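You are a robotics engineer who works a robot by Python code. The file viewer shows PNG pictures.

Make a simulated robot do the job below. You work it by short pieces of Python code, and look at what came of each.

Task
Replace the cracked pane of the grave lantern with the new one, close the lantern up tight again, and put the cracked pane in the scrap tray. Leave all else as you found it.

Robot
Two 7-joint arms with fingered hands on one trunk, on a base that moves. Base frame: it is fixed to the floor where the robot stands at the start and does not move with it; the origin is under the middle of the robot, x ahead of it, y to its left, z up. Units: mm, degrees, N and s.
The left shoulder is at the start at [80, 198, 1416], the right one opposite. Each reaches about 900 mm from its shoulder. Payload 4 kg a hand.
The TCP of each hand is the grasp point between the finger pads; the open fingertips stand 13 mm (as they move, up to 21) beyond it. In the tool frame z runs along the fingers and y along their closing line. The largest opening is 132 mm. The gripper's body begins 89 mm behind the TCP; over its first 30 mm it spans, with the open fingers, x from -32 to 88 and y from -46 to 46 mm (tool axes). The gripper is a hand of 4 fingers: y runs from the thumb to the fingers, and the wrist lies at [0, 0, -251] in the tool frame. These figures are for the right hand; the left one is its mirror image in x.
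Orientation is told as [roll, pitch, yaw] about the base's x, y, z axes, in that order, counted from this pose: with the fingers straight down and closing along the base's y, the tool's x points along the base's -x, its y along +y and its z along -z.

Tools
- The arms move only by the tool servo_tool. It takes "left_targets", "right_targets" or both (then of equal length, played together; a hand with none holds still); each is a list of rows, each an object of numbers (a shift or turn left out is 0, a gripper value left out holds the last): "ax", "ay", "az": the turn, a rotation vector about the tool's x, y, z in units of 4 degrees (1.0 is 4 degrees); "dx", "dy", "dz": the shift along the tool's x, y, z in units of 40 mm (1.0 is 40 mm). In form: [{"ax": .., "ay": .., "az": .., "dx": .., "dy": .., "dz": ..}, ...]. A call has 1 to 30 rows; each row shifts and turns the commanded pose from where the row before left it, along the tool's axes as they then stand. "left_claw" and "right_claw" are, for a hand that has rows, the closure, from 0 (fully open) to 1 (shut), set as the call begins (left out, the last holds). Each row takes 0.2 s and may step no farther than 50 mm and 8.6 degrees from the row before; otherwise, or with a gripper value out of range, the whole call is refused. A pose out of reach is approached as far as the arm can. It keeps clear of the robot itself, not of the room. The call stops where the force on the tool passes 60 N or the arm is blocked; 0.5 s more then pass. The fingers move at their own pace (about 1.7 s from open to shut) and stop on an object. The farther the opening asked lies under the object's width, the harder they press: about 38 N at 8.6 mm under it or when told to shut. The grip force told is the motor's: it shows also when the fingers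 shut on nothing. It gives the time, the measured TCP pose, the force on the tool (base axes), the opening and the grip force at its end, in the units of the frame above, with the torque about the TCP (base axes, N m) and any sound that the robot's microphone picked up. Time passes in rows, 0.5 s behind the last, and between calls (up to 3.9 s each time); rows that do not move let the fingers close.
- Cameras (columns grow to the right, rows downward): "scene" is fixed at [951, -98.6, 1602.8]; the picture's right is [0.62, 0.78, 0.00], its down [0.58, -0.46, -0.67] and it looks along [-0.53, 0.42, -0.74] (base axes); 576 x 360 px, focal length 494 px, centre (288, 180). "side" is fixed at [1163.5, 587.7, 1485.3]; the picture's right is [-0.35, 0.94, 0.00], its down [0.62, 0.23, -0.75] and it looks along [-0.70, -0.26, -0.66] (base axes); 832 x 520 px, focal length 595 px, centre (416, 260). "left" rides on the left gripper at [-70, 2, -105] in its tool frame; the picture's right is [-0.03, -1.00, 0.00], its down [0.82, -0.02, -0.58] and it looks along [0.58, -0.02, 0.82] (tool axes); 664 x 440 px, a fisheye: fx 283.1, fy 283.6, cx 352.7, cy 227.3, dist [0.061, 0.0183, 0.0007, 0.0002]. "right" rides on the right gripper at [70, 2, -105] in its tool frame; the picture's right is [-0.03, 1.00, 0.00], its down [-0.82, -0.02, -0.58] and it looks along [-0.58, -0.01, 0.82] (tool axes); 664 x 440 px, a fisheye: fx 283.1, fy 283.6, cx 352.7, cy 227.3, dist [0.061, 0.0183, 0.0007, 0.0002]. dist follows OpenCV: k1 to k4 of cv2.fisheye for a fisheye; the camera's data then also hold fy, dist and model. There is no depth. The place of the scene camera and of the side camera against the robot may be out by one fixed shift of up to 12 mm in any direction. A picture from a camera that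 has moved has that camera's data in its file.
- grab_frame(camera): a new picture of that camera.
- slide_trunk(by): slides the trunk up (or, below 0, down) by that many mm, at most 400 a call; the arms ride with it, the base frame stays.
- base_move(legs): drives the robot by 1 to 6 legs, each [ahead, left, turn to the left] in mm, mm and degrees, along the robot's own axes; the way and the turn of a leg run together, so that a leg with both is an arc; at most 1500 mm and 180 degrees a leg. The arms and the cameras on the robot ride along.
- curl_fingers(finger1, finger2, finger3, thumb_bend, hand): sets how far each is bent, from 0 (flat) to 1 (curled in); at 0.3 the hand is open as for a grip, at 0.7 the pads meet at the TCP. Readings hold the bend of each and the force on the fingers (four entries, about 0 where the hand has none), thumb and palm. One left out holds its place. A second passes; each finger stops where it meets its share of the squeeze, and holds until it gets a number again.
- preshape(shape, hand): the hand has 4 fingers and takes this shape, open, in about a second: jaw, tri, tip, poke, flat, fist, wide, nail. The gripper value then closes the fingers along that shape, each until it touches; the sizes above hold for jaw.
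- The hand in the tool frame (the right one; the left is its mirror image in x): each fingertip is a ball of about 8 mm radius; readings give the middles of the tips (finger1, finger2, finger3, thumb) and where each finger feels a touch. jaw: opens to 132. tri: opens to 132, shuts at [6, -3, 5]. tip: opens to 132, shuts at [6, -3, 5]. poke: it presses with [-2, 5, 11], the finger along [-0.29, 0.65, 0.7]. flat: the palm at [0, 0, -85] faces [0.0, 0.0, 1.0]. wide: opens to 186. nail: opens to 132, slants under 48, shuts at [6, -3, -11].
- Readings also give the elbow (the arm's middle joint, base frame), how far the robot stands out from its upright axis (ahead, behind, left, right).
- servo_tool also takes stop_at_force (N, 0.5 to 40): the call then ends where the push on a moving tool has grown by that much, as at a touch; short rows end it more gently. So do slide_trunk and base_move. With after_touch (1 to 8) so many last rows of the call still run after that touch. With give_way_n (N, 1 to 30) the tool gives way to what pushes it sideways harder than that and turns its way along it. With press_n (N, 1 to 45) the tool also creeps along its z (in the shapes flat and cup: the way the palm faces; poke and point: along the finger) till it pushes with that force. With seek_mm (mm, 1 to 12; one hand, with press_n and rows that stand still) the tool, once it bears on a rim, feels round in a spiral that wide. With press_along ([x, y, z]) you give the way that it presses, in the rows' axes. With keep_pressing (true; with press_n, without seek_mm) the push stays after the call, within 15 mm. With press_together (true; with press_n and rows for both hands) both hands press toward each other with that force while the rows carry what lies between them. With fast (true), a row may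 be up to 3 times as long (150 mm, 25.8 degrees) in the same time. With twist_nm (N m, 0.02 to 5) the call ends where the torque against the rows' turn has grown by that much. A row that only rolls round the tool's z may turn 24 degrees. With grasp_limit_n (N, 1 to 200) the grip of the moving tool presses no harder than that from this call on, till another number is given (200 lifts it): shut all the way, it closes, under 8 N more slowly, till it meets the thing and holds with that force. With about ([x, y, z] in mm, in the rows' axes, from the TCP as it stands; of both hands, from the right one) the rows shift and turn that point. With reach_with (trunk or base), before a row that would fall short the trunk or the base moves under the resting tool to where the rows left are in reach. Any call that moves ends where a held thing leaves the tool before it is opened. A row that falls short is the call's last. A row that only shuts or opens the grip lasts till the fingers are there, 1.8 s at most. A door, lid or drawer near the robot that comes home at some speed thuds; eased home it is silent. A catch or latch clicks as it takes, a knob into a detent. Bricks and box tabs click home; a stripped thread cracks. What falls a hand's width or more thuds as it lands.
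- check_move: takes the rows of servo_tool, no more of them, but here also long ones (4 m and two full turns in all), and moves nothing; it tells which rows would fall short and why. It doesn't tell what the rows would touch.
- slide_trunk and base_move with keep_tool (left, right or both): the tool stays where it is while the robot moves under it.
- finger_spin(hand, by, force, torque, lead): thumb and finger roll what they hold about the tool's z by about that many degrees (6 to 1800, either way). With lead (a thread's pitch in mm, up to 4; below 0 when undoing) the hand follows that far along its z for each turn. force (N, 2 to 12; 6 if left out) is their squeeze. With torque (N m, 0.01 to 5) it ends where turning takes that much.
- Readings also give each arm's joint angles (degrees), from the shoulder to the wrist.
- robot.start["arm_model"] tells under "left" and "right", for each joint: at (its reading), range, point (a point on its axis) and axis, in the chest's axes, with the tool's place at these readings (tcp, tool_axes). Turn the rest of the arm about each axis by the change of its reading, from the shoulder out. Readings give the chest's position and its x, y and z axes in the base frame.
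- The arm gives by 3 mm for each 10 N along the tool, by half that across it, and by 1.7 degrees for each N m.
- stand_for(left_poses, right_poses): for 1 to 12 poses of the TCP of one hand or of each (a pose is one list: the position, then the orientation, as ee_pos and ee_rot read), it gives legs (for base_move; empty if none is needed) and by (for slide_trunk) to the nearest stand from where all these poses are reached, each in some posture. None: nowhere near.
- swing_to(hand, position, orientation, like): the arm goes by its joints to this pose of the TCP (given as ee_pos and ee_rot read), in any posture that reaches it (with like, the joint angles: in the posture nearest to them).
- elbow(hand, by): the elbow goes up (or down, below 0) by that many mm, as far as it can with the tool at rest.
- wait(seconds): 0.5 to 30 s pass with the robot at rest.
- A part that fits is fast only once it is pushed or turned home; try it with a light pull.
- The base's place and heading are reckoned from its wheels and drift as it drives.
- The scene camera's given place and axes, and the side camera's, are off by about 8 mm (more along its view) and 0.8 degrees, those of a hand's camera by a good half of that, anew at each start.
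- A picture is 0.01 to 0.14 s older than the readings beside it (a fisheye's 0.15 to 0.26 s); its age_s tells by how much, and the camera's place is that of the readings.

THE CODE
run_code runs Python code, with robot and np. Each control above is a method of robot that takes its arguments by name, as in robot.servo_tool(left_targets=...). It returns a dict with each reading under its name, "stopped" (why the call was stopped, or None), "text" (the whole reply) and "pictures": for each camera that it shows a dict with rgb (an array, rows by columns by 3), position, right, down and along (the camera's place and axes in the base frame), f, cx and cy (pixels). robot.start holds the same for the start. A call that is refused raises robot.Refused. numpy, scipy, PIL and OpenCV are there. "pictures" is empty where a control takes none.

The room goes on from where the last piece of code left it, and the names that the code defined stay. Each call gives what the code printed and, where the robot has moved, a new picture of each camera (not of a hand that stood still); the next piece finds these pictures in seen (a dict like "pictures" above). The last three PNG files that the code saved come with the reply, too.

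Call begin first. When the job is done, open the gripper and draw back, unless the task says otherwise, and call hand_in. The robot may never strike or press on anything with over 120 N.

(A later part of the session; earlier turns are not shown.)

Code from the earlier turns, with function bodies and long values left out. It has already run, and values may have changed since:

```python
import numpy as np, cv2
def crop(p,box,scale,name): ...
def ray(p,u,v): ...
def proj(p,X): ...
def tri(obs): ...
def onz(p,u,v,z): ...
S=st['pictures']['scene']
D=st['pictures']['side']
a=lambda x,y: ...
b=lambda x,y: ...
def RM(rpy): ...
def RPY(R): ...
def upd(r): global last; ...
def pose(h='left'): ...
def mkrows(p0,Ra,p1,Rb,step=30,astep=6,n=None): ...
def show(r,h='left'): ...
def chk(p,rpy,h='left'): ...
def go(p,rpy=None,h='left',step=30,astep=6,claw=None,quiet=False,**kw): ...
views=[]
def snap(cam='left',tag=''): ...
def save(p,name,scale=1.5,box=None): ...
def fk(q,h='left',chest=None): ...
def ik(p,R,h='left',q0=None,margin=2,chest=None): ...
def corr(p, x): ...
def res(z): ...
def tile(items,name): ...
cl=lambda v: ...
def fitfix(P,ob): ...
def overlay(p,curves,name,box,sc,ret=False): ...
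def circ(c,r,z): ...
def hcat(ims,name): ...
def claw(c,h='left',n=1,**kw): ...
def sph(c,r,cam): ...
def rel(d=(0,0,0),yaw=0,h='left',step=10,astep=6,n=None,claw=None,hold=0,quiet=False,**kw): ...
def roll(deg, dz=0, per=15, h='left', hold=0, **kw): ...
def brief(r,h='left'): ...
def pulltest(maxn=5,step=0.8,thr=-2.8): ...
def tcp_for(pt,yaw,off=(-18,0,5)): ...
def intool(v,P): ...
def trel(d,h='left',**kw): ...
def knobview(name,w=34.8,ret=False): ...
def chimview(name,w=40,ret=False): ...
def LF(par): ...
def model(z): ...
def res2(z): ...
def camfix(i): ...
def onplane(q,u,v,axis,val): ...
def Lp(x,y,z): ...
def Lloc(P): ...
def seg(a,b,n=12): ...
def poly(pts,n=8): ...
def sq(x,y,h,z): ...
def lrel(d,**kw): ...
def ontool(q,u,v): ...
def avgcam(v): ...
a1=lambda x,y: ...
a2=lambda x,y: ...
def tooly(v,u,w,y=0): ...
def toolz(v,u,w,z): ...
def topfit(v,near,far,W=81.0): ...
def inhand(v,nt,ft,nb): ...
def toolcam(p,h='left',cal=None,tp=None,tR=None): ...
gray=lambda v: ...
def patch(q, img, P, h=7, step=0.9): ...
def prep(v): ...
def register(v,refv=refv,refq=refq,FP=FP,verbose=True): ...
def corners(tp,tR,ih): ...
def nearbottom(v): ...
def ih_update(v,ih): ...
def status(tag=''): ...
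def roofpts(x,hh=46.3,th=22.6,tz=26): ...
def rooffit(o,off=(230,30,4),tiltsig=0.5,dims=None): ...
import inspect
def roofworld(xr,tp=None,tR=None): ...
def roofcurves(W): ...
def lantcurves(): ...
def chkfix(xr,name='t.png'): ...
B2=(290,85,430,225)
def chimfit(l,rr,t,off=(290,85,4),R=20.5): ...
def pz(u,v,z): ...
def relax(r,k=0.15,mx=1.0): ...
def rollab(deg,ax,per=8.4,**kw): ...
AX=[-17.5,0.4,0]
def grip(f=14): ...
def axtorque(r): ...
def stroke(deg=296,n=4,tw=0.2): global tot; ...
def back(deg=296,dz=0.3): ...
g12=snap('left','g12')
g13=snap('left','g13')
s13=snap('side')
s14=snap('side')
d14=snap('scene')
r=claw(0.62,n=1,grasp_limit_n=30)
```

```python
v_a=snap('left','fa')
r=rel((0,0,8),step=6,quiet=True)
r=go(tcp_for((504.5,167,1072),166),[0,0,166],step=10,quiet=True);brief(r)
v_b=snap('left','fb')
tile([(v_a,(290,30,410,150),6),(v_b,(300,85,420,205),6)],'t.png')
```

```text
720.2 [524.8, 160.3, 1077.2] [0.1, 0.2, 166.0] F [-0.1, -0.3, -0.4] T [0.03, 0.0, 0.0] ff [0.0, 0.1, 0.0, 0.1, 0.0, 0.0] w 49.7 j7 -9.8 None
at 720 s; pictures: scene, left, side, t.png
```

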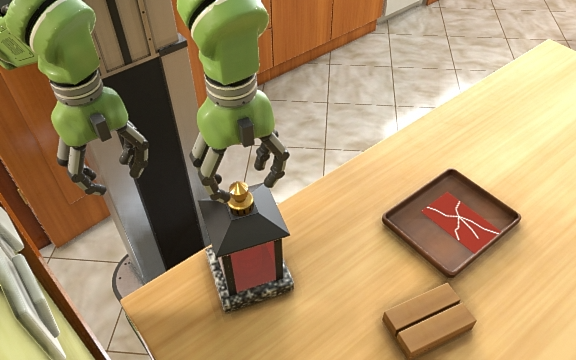

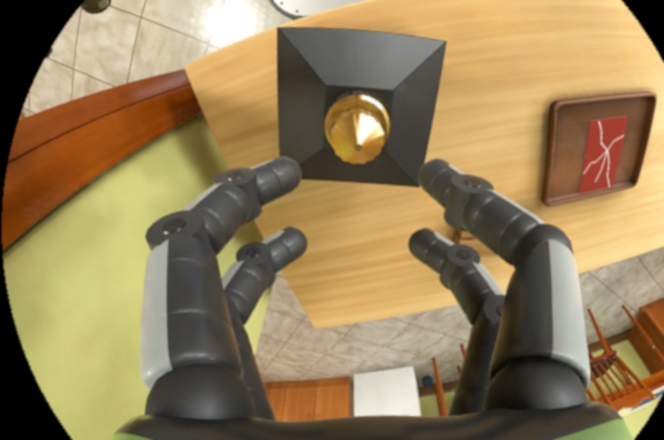

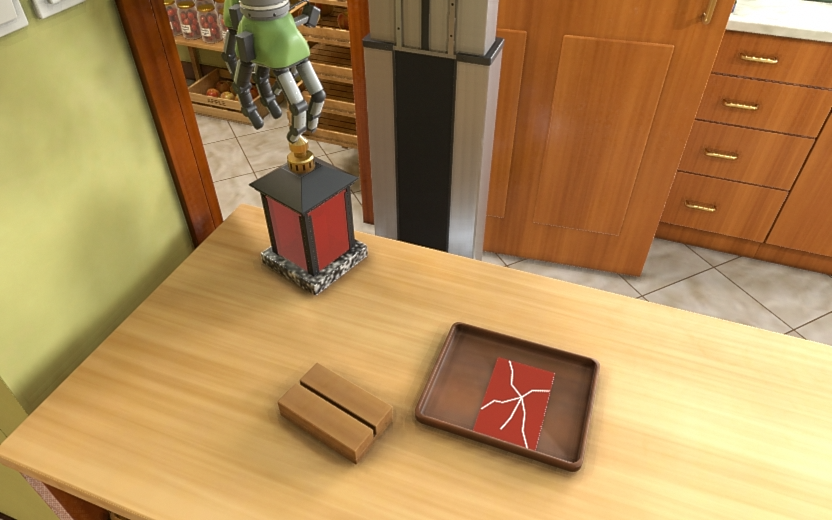

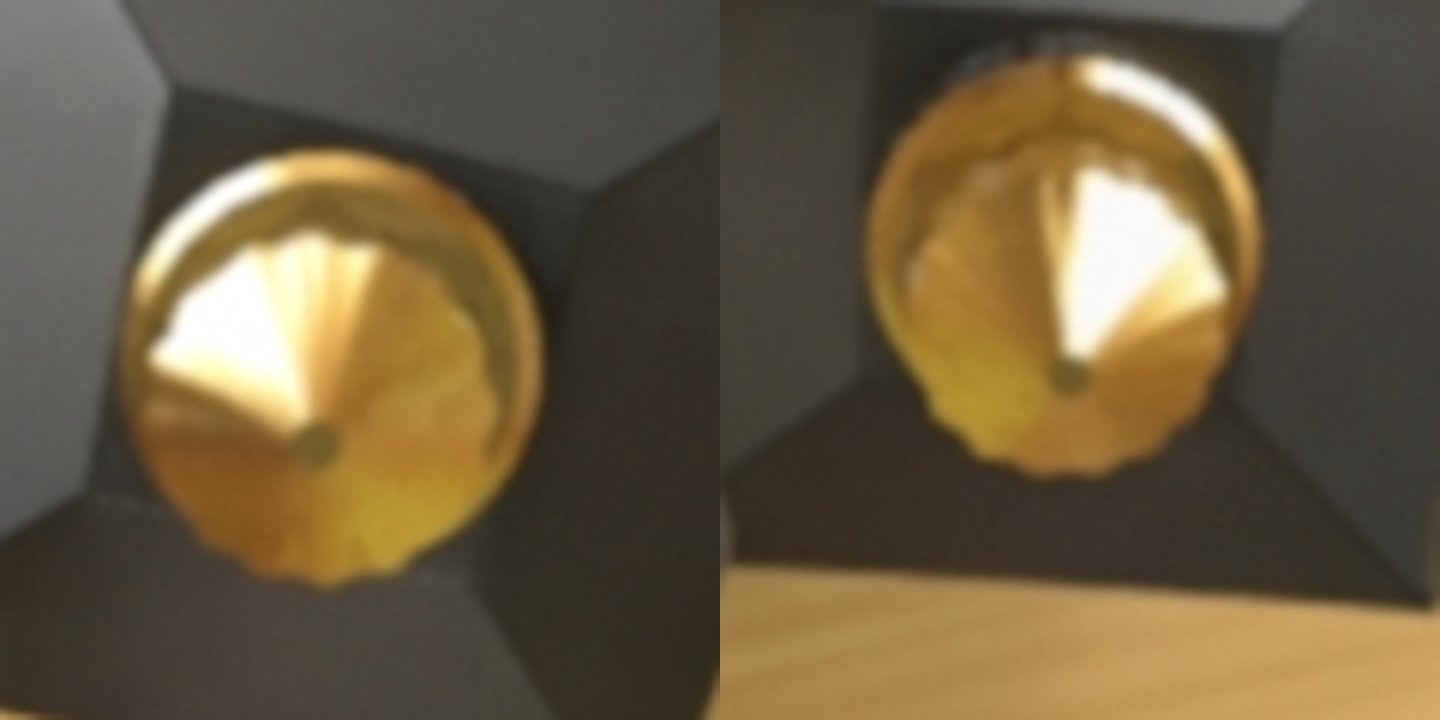

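```python
def hitz(v,u,w,z):
    o,d=ray(toolcam(v),u,w);return o+d*(z-o[2])/d[2]
Pa=hitz(v_a,290+316/6,30+445/6,1050.7);Pb=hitz(v_b,300+349/6,85+374/6,1050.7);print(Pa,Pb)
p,R_=pose();d=Pb-(p+R_@np.array([-17.5,0.4,0]));d[2]=0;print(d)
r=rel(d+np.array([0,0,-20]),step=4,quiet=True,stop_at_force=3);brief(r)
r=rel((0,0,1036.7-pose()[0][2]),step=3,hold=1,quiet=True,stop_at_force=3);brief(r)
knobview('kv.png',w=33.5)
```

```text
[ 501.83  165.31 1050.7 ] [ 503.16  164.61 1050.7 ]
[-4.56  0.46  0.  ]
722.5 [519.1, 161.2, 1057.1] [0.1, 0.2, 166.0] F [0.4, -0.4, 0.3] T [0.01, 0.0, -0.02] ff [0.0, 0.0, 0.0, 0.0, 0.0, 0.0] w 49.7 j7 -10.6 None
724.4 [517.2, 160.3, 1035.7] [0.1, 0.2, 165.9] F [-0.6, 0.8, 0.1] T [-0.01, -0.01, -0.02] ff [0.1, 0.0, 0.1, 0.1, 0.0, 0.0] w 49.7 j7 -13.4 None
at 724 s; pictures: scene, left, side, kv.png
```

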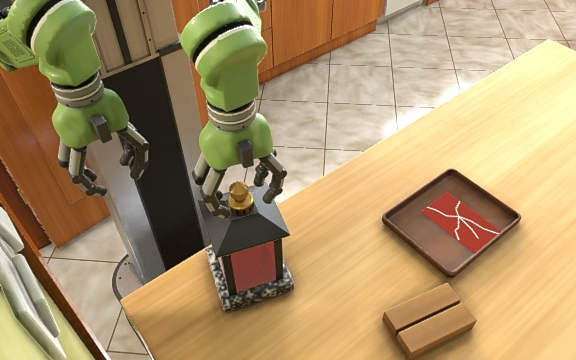

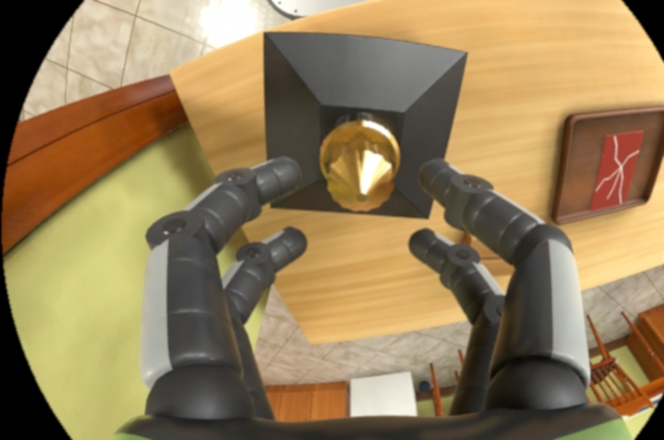

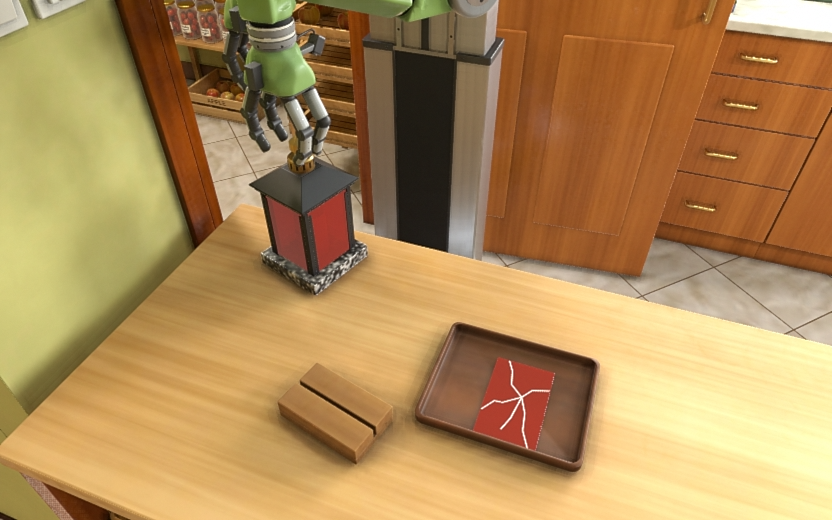

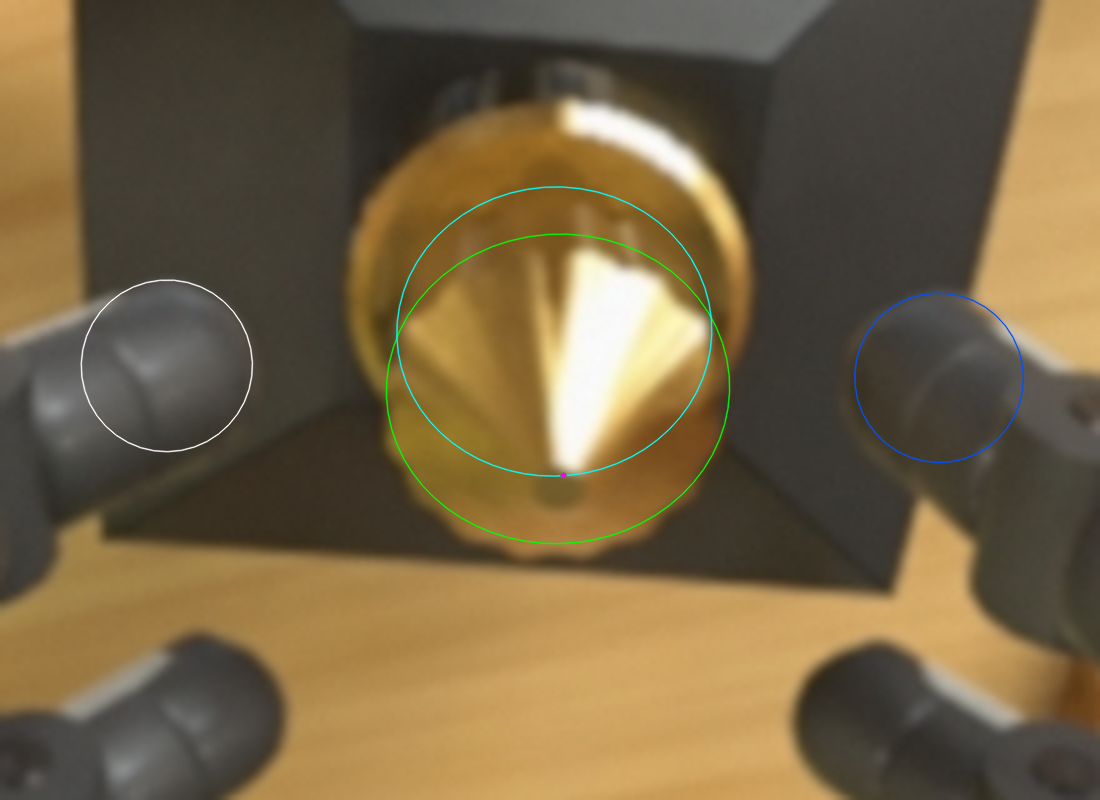

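```python
r=grip(20);r=claw(1.0,n=4);brief(r);print(r['left_touch'],axtorque(r))
tv=[snap('left','t0')]
for i in range(8):
    r=roll(-3,per=1.5,hold=3,about=AX);brief(r);tq=axtorque(r);print('   step',3*(i+1),'axis torque',tq)
    tv.append(snap('left','t%d'%(i+1)))
    if r['stopped'] or tq>0.25 or np.hypot(*r['left_mean force'][:2])>4: break
tile([(tv[0],B2,5),(tv[-1],B2,5)],'t2.png')
```

```text
729.2 [517.9, 160.6, 1035.1] [0.1, 0.2, 166.0] F [-1.51, -0.54, 0.02] T [-0.05, -0.03, 0.07] ff [17.6, 0.1, 0.0, 0.1, 16.5, 0.0] w 17.6 j7 -13.4 None
[[-17.4, 12.8, 4.1], None, None, [-17.6, -15.6, 3.4]] 0.055
730.8 [518.0, 160.2, 1035.2] [0.0, 0.1, 163.1] F [-0.32, -1.48, -0.17] T [-0.05, -0.05, 0.16] ff [18.4, 0.0, 0.0, 0.0, 16.5, 0.0] w 17.6 j7 -15.8 None
   step 3 axis torque 0.134
732.3 [518.0, 159.7, 1035.4] [0.0, 0.2, 160.3] F [-0.42, -3.56, -2.21] T [-0.1, -0.1, 0.22] ff [19.5, 0.0, 0.0, 0.0, 15.7, 0.0] w 17.4 j7 -18.5 None
   step 6 axis torque 0.159
733.8 [516.9, 158.3, 1036.6] [0.2, 0.4, 157.3] F [0.52, -2.48, -1.73] T [-0.07, -0.12, 0.29] ff [18.9, 0.0, 0.0, 0.1, 16.9, 0.1] w 17.4 j7 -21.1 None
   step 9 axis torque 0.253
at 734 s; pictures: scene, left, side, t2.png
```

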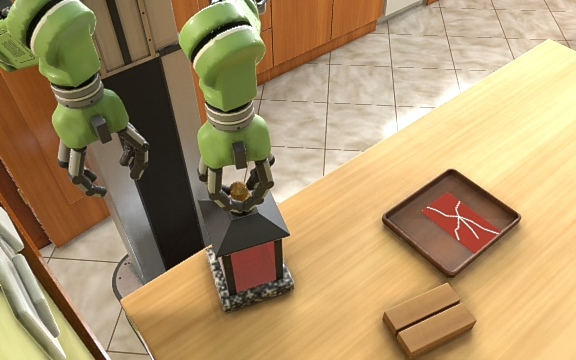

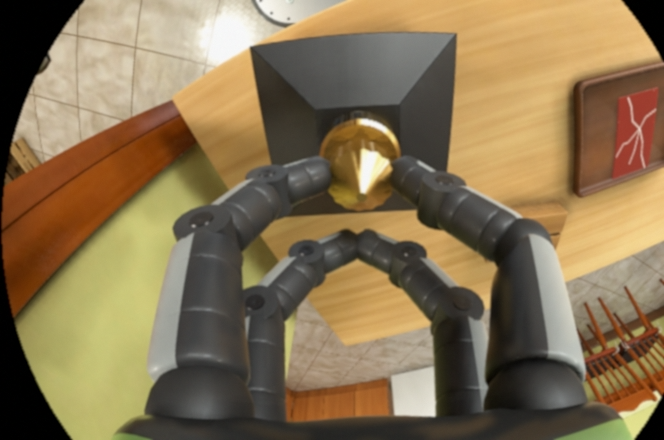

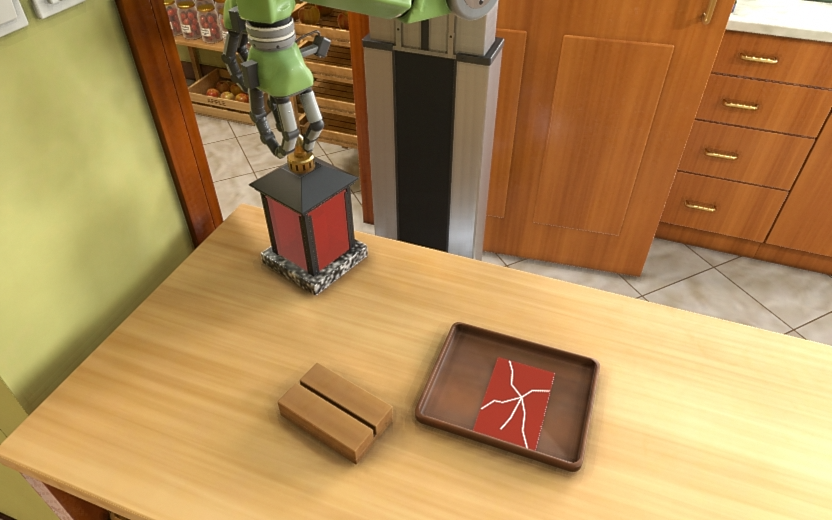

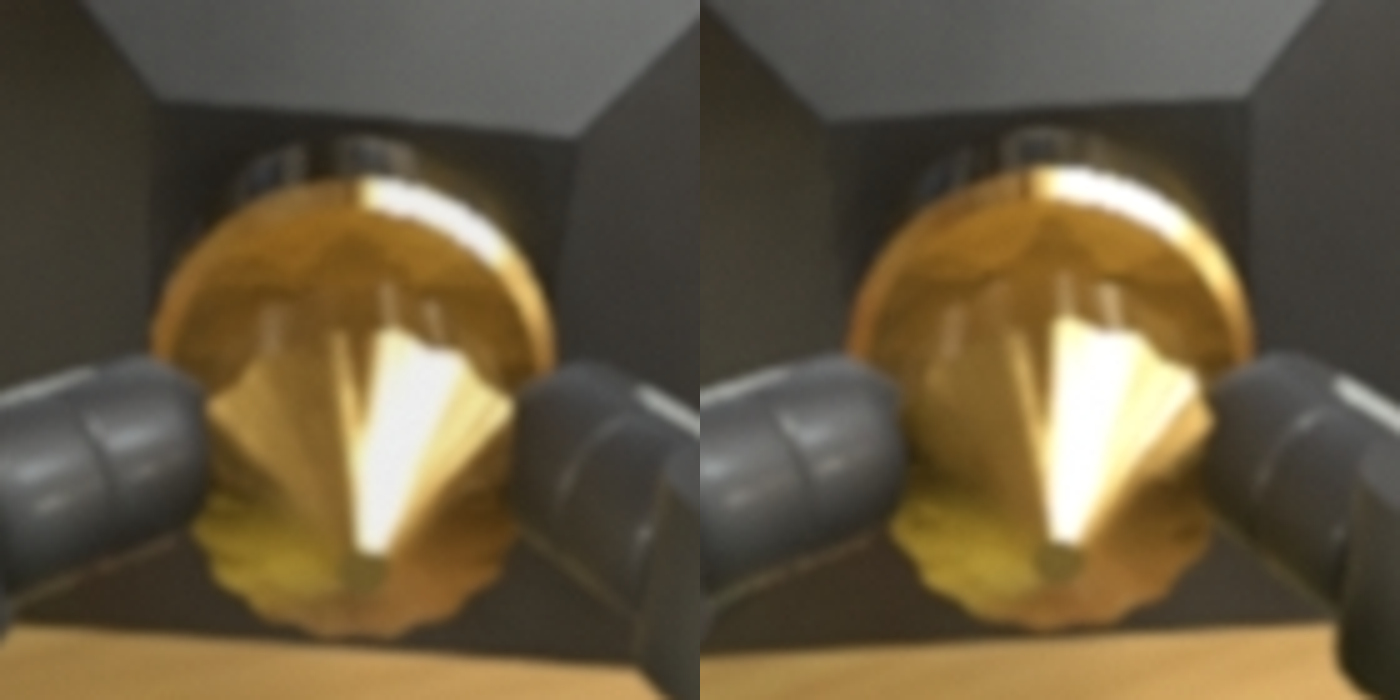

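```python
r=roll(7,per=1.5,hold=3,about=AX);brief(r);print(axtorque(r))
r=claw(1.0,n=3,grasp_limit_n=8);brief(r)
r=claw(0.55,n=1,grasp_limit_n=14);brief(r)
r=claw(0.55,n=2,grasp_limit_n=30);brief(r)
r=rel((0,0,45),step=5,quiet=True,stop_at_force=3);brief(r)
v_c=snap('left','fc')
tile([(v_b,(300,85,420,205),6),(v_c,(300,85,420,205),6)],'t.png')
```

```text
735.9 [518.8, 159.5, 1035.8] [0.1, 0.1, 164.0] F [-2.75, -1.56, -0.06] T [-0.07, -0.08, 0.03] ff [18.9, 0.0, 0.0, 0.0, 16.8, 0.0] w 17.7 j7 -15.5 None
-0.009
737.0 [518.7, 159.4, 1036.2] [0.1, 0.1, 164.1] F [-2.46, -1.92, -0.14] T [-0.02, -0.05, 0.01] ff [8.7, 0.0, 0.0, 0.1, 6.4, 0.1] w 17.2 j7 -15.4 None
738.7 [517.5, 161.2, 1037.8] [0.1, 0.0, 163.9] F [-0.45, -0.34, -0.63] T [-0.01, -0.02, 0.01] ff [0.0, 0.0, 0.0, 0.1, 0.0, 0.1] w 59.9 j7 -15.4 None
739.1 [517.5, 161.1, 1037.8] [0.1, 0.0, 163.9] F [0.28, -0.16, 0.46] T [-0.02, -0.02, 0.02] ff [0.0, 0.0, 0.0, 0.0, 0.0, 0.0] w 59.9 j7 -15.4 None
742.1 [517.3, 160.0, 1080.5] [0.1, 0.0, 163.9] F [0.1, 0.5, -0.5] T [-0.03, 0.01, 0.01] ff [0.0, 0.0, 0.0, 0.0, 0.0, 0.0] w 59.9 j7 -7.0 None
at 742 s; pictures: scene, left, side, t.png
```

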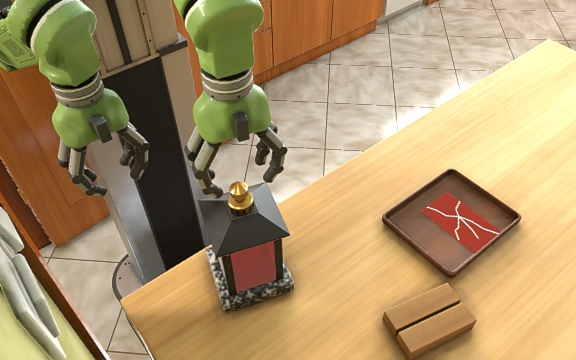

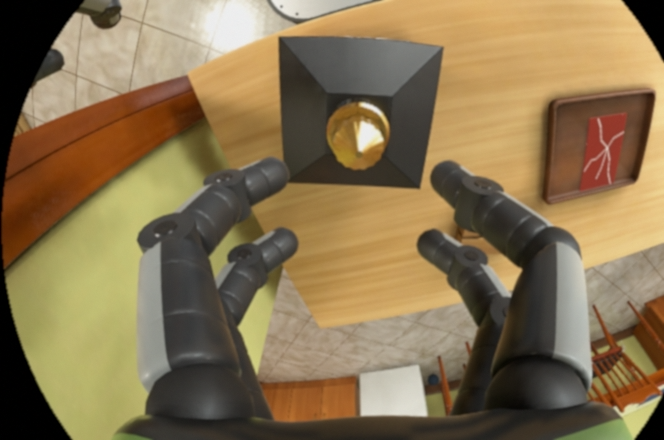

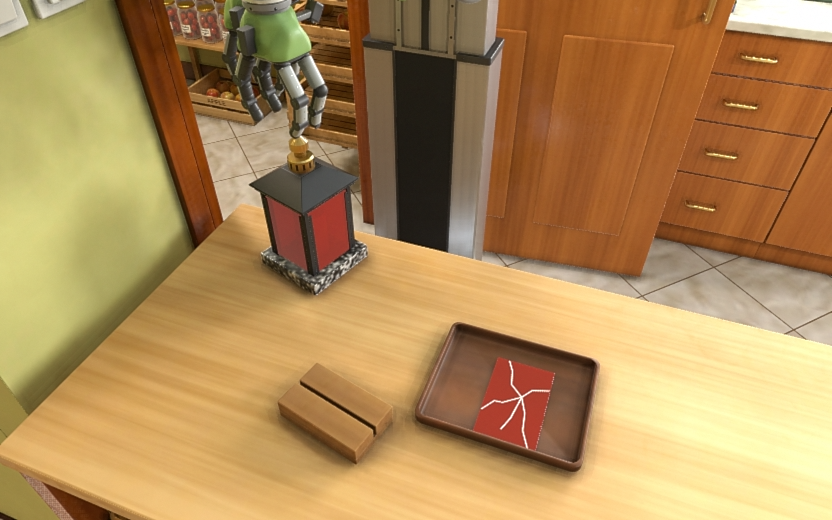

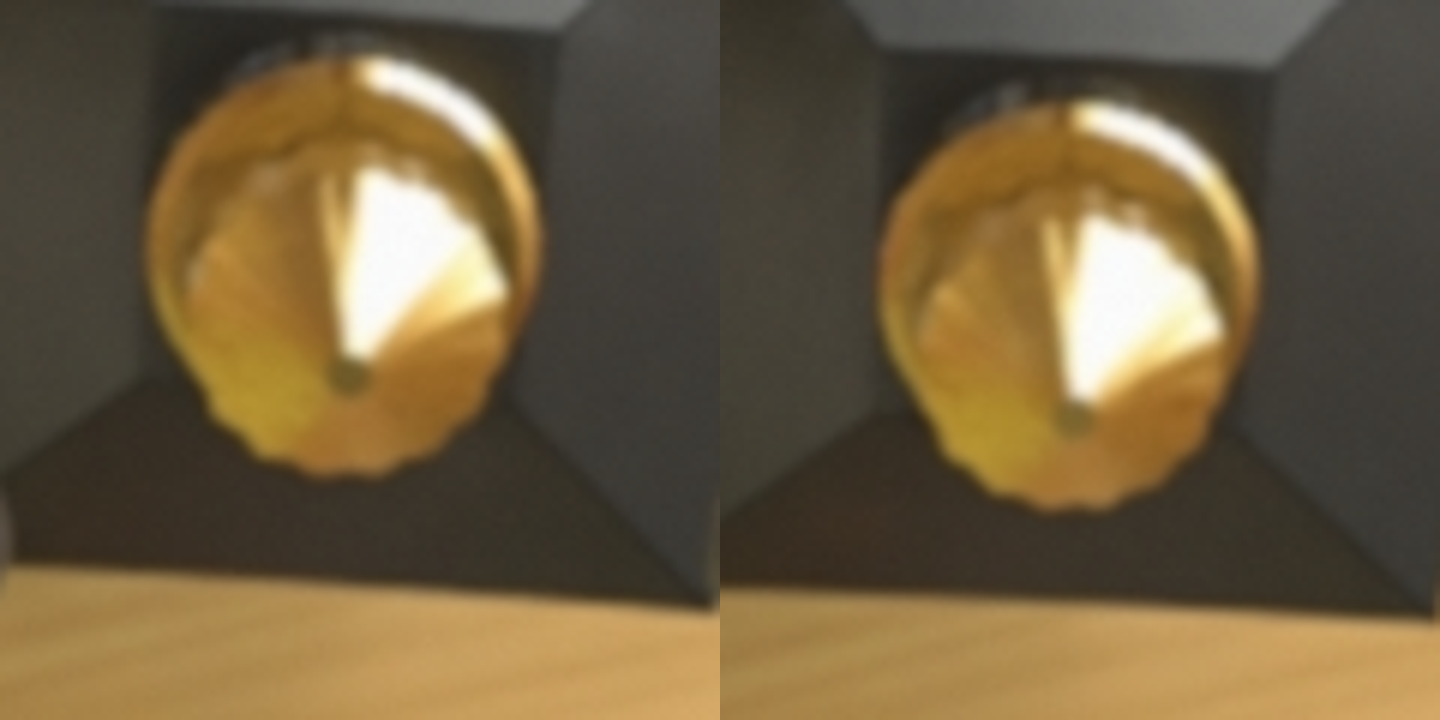

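```python
r=go((575,240,1088),[0,0,180],step=15,quiet=True);brief(r)
r=go((585,400,1088),[0,0,-140],step=20,quiet=True,claw=0.3);brief(r)
r=go((500,500,1050),[0,0,-104],step=20,quiet=True);brief(r)
r=upd(robot.wait(seconds=2));brief(r)
sF=snap('side');dF=snap('scene')
tile([(D,(235,120,385,300),5),(sF,(235,120,385,300),5)],'t.png')
tile([(S,(185,160,315,320),5),(dF,(185,160,315,320),5)],'t2.png')
tile([(D,(0,0,832,520),1),(sF,(0,0,832,520),1)],'t3.png')
```

```text
743.9 [575.7, 240.8, 1088.7] [0.2, -0.3, 179.9] F [1.2, 0.0, -0.7] T [0.03, 0.0, 0.03] ff [0.1, 0.1, 0.0, 0.0, 0.1, 0.0] w 59.9 j7 -3.7 None
746.6 [587.0, 398.5, 1089.8] [0.1, 0.3, -139.7] F [0.6, 0.5, -1.0] T [-0.02, -0.01, -0.03] ff [0.0, 0.0, 0.0, 0.0, 0.1, 0.0] w 89.5 j7 18.0 None
748.4 [520.6, 474.5, 1060.4] [0.3, 0.3, -112.9] F [-0.5, 0.6, 0.1] T [0.0, 0.0, -0.01] ff [0.1, 0.0, 0.0, 0.0, 0.0, 0.0] w 89.5 j7 29.3 stopped in row 7 (left hand): the arm was blocked (arm near the robot's body); the commanded pose is now the measured one
750.4 [520.5, 475.6, 1061.0] [0.4, 0.2, -112.8] F [-0.12, 0.11, -0.13] T [0.0, 0.0, -0.01] ff [0.0, 0.0, 0.1, 0.1, 0.0, 0.0] w 89.5 j7 29.2 None
at 750 s; pictures: scene, left, side, t.png, t2.png, t3.png
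```

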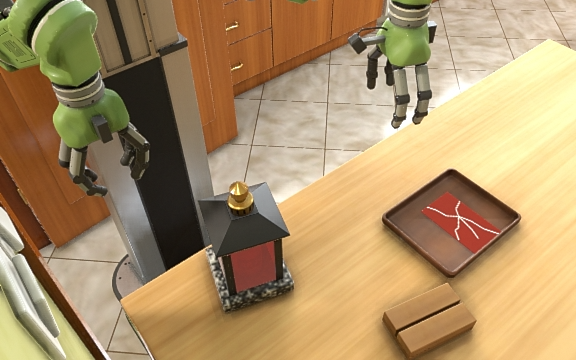

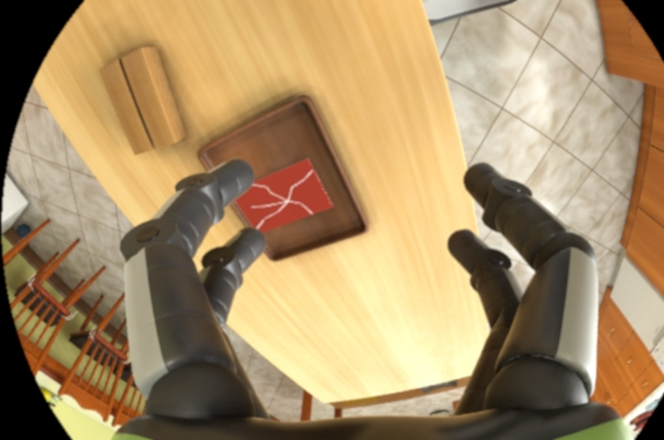

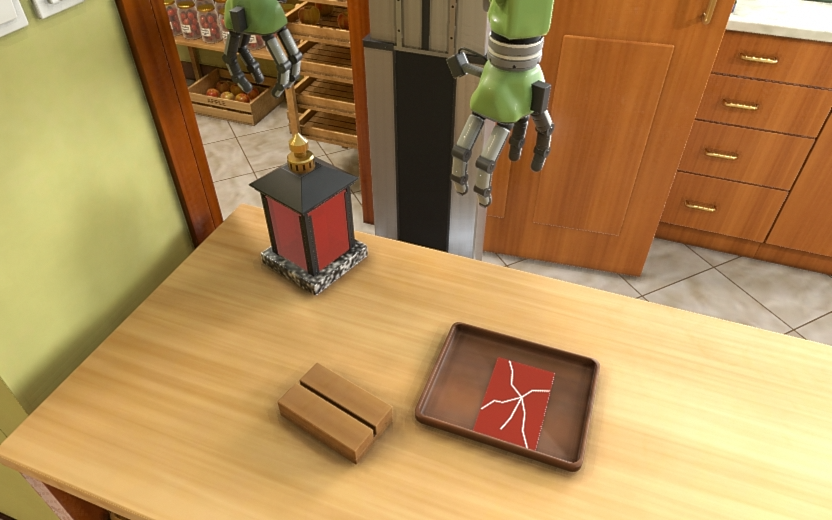

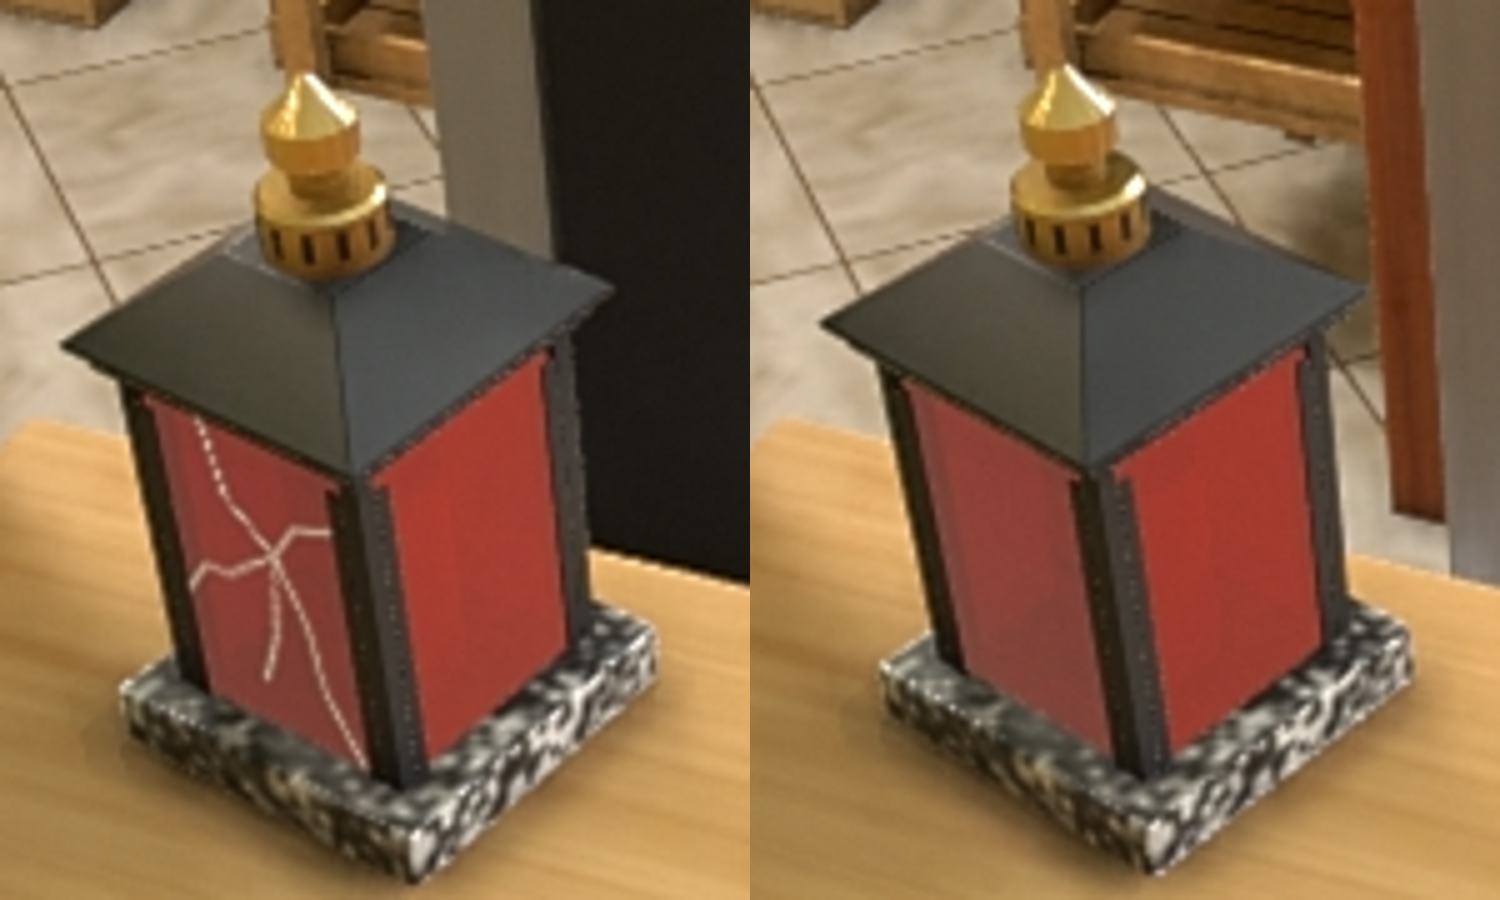

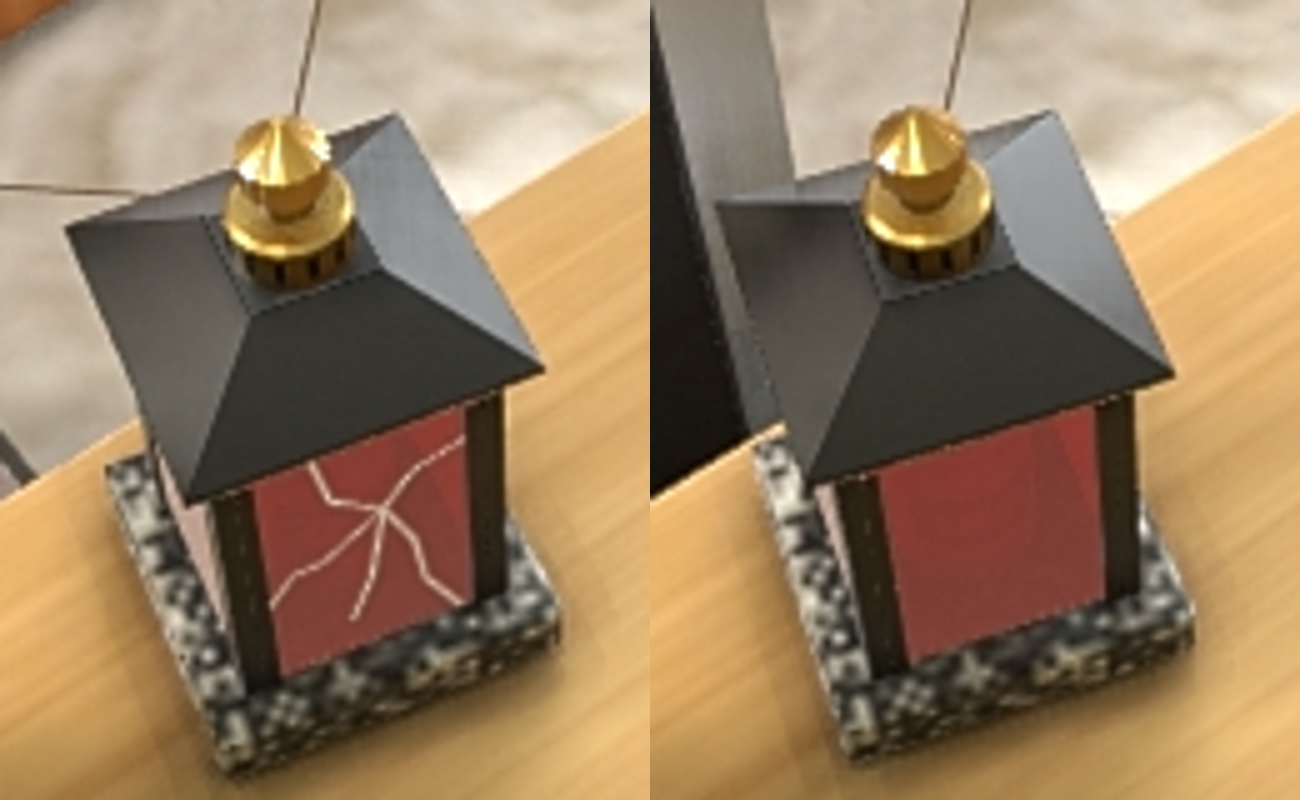

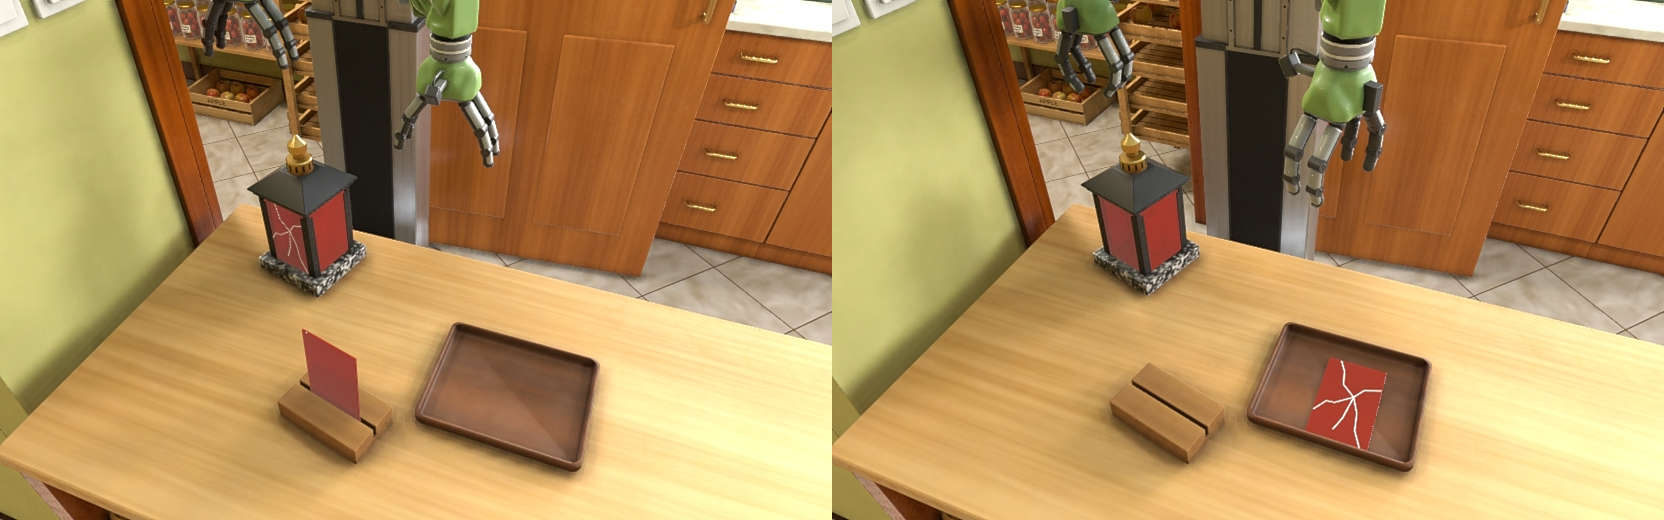

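```python
r=rel((40,0,-10),step=10,quiet=True);brief(r)
r=claw(0.2,h='right',n=1);print(r['stopped'],r['right_ee_pos'],r['right_force'])
vR=snap('right','final');save(vR,'t.png',4,(350,110,580,330))
```

```text
751.8 [561.2, 476.1, 1049.7] [0.3, 0.1, -112.8] F [-1.0, 0.6, 0.7] T [0.03, 0.02, 0.03] ff [0.0, 0.0, 0.0, 0.1, 0.1, 0.0] w 89.5 j7 27.8 None
None [362.6, 29.1, 1040.5] [0.3, -0.6, -0.9]
at 754 s; pictures: scene, right, left, side, t.png
```

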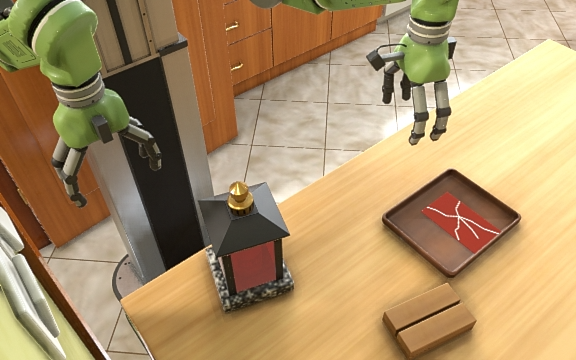

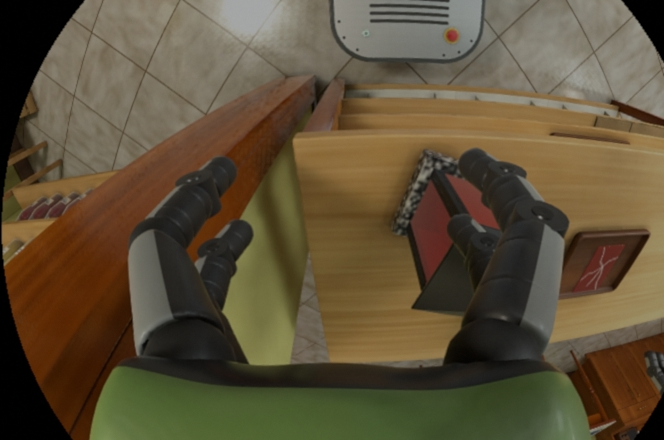

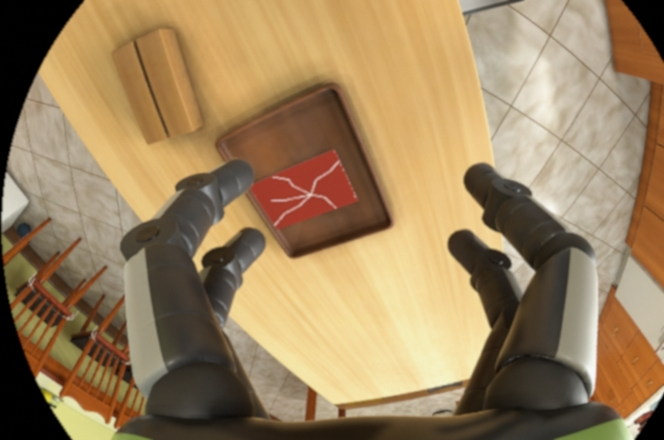

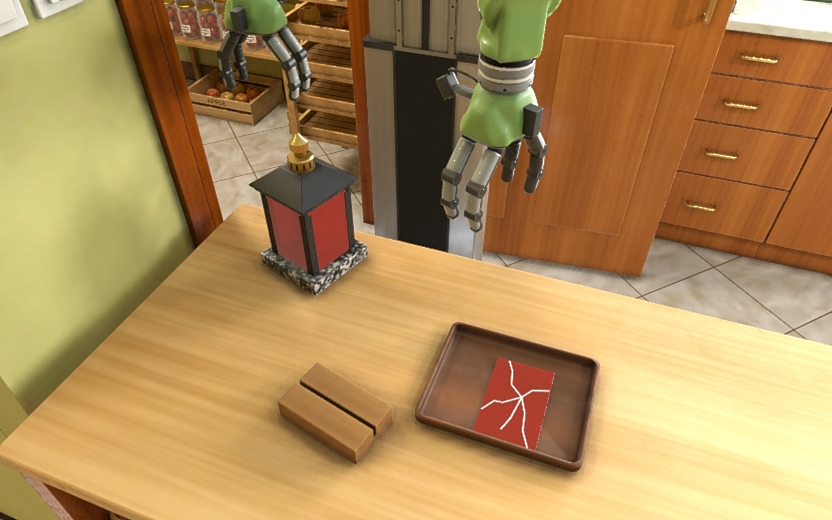

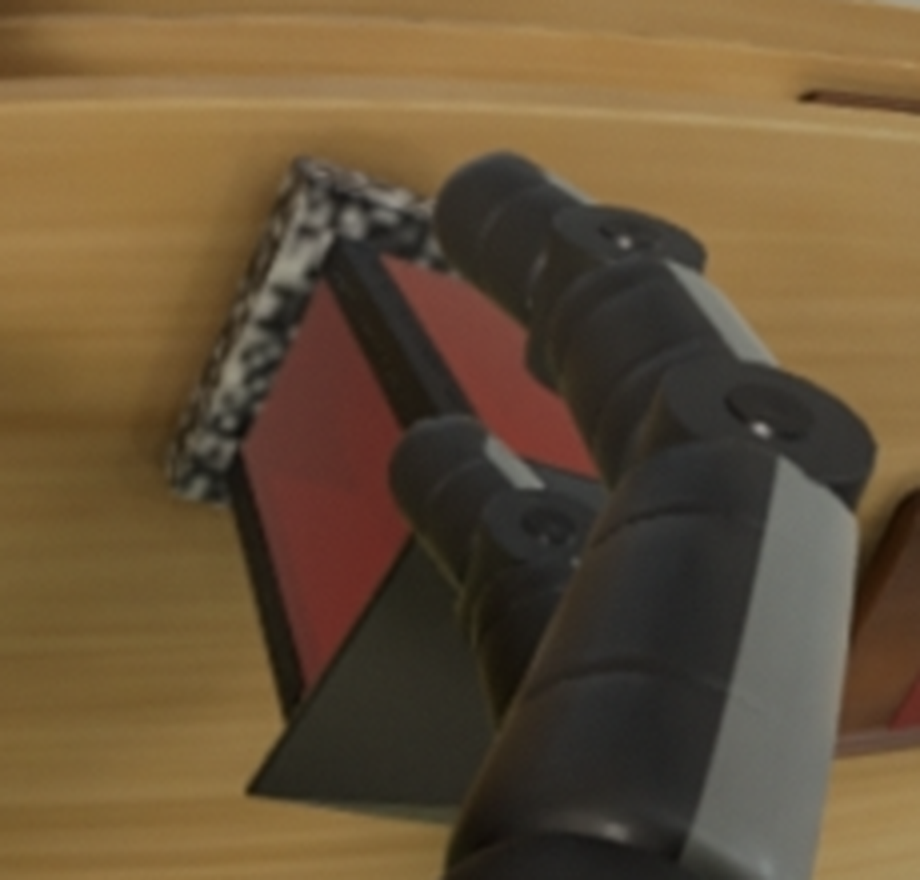

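Request:
hand_in()

```text
Handed in.
```

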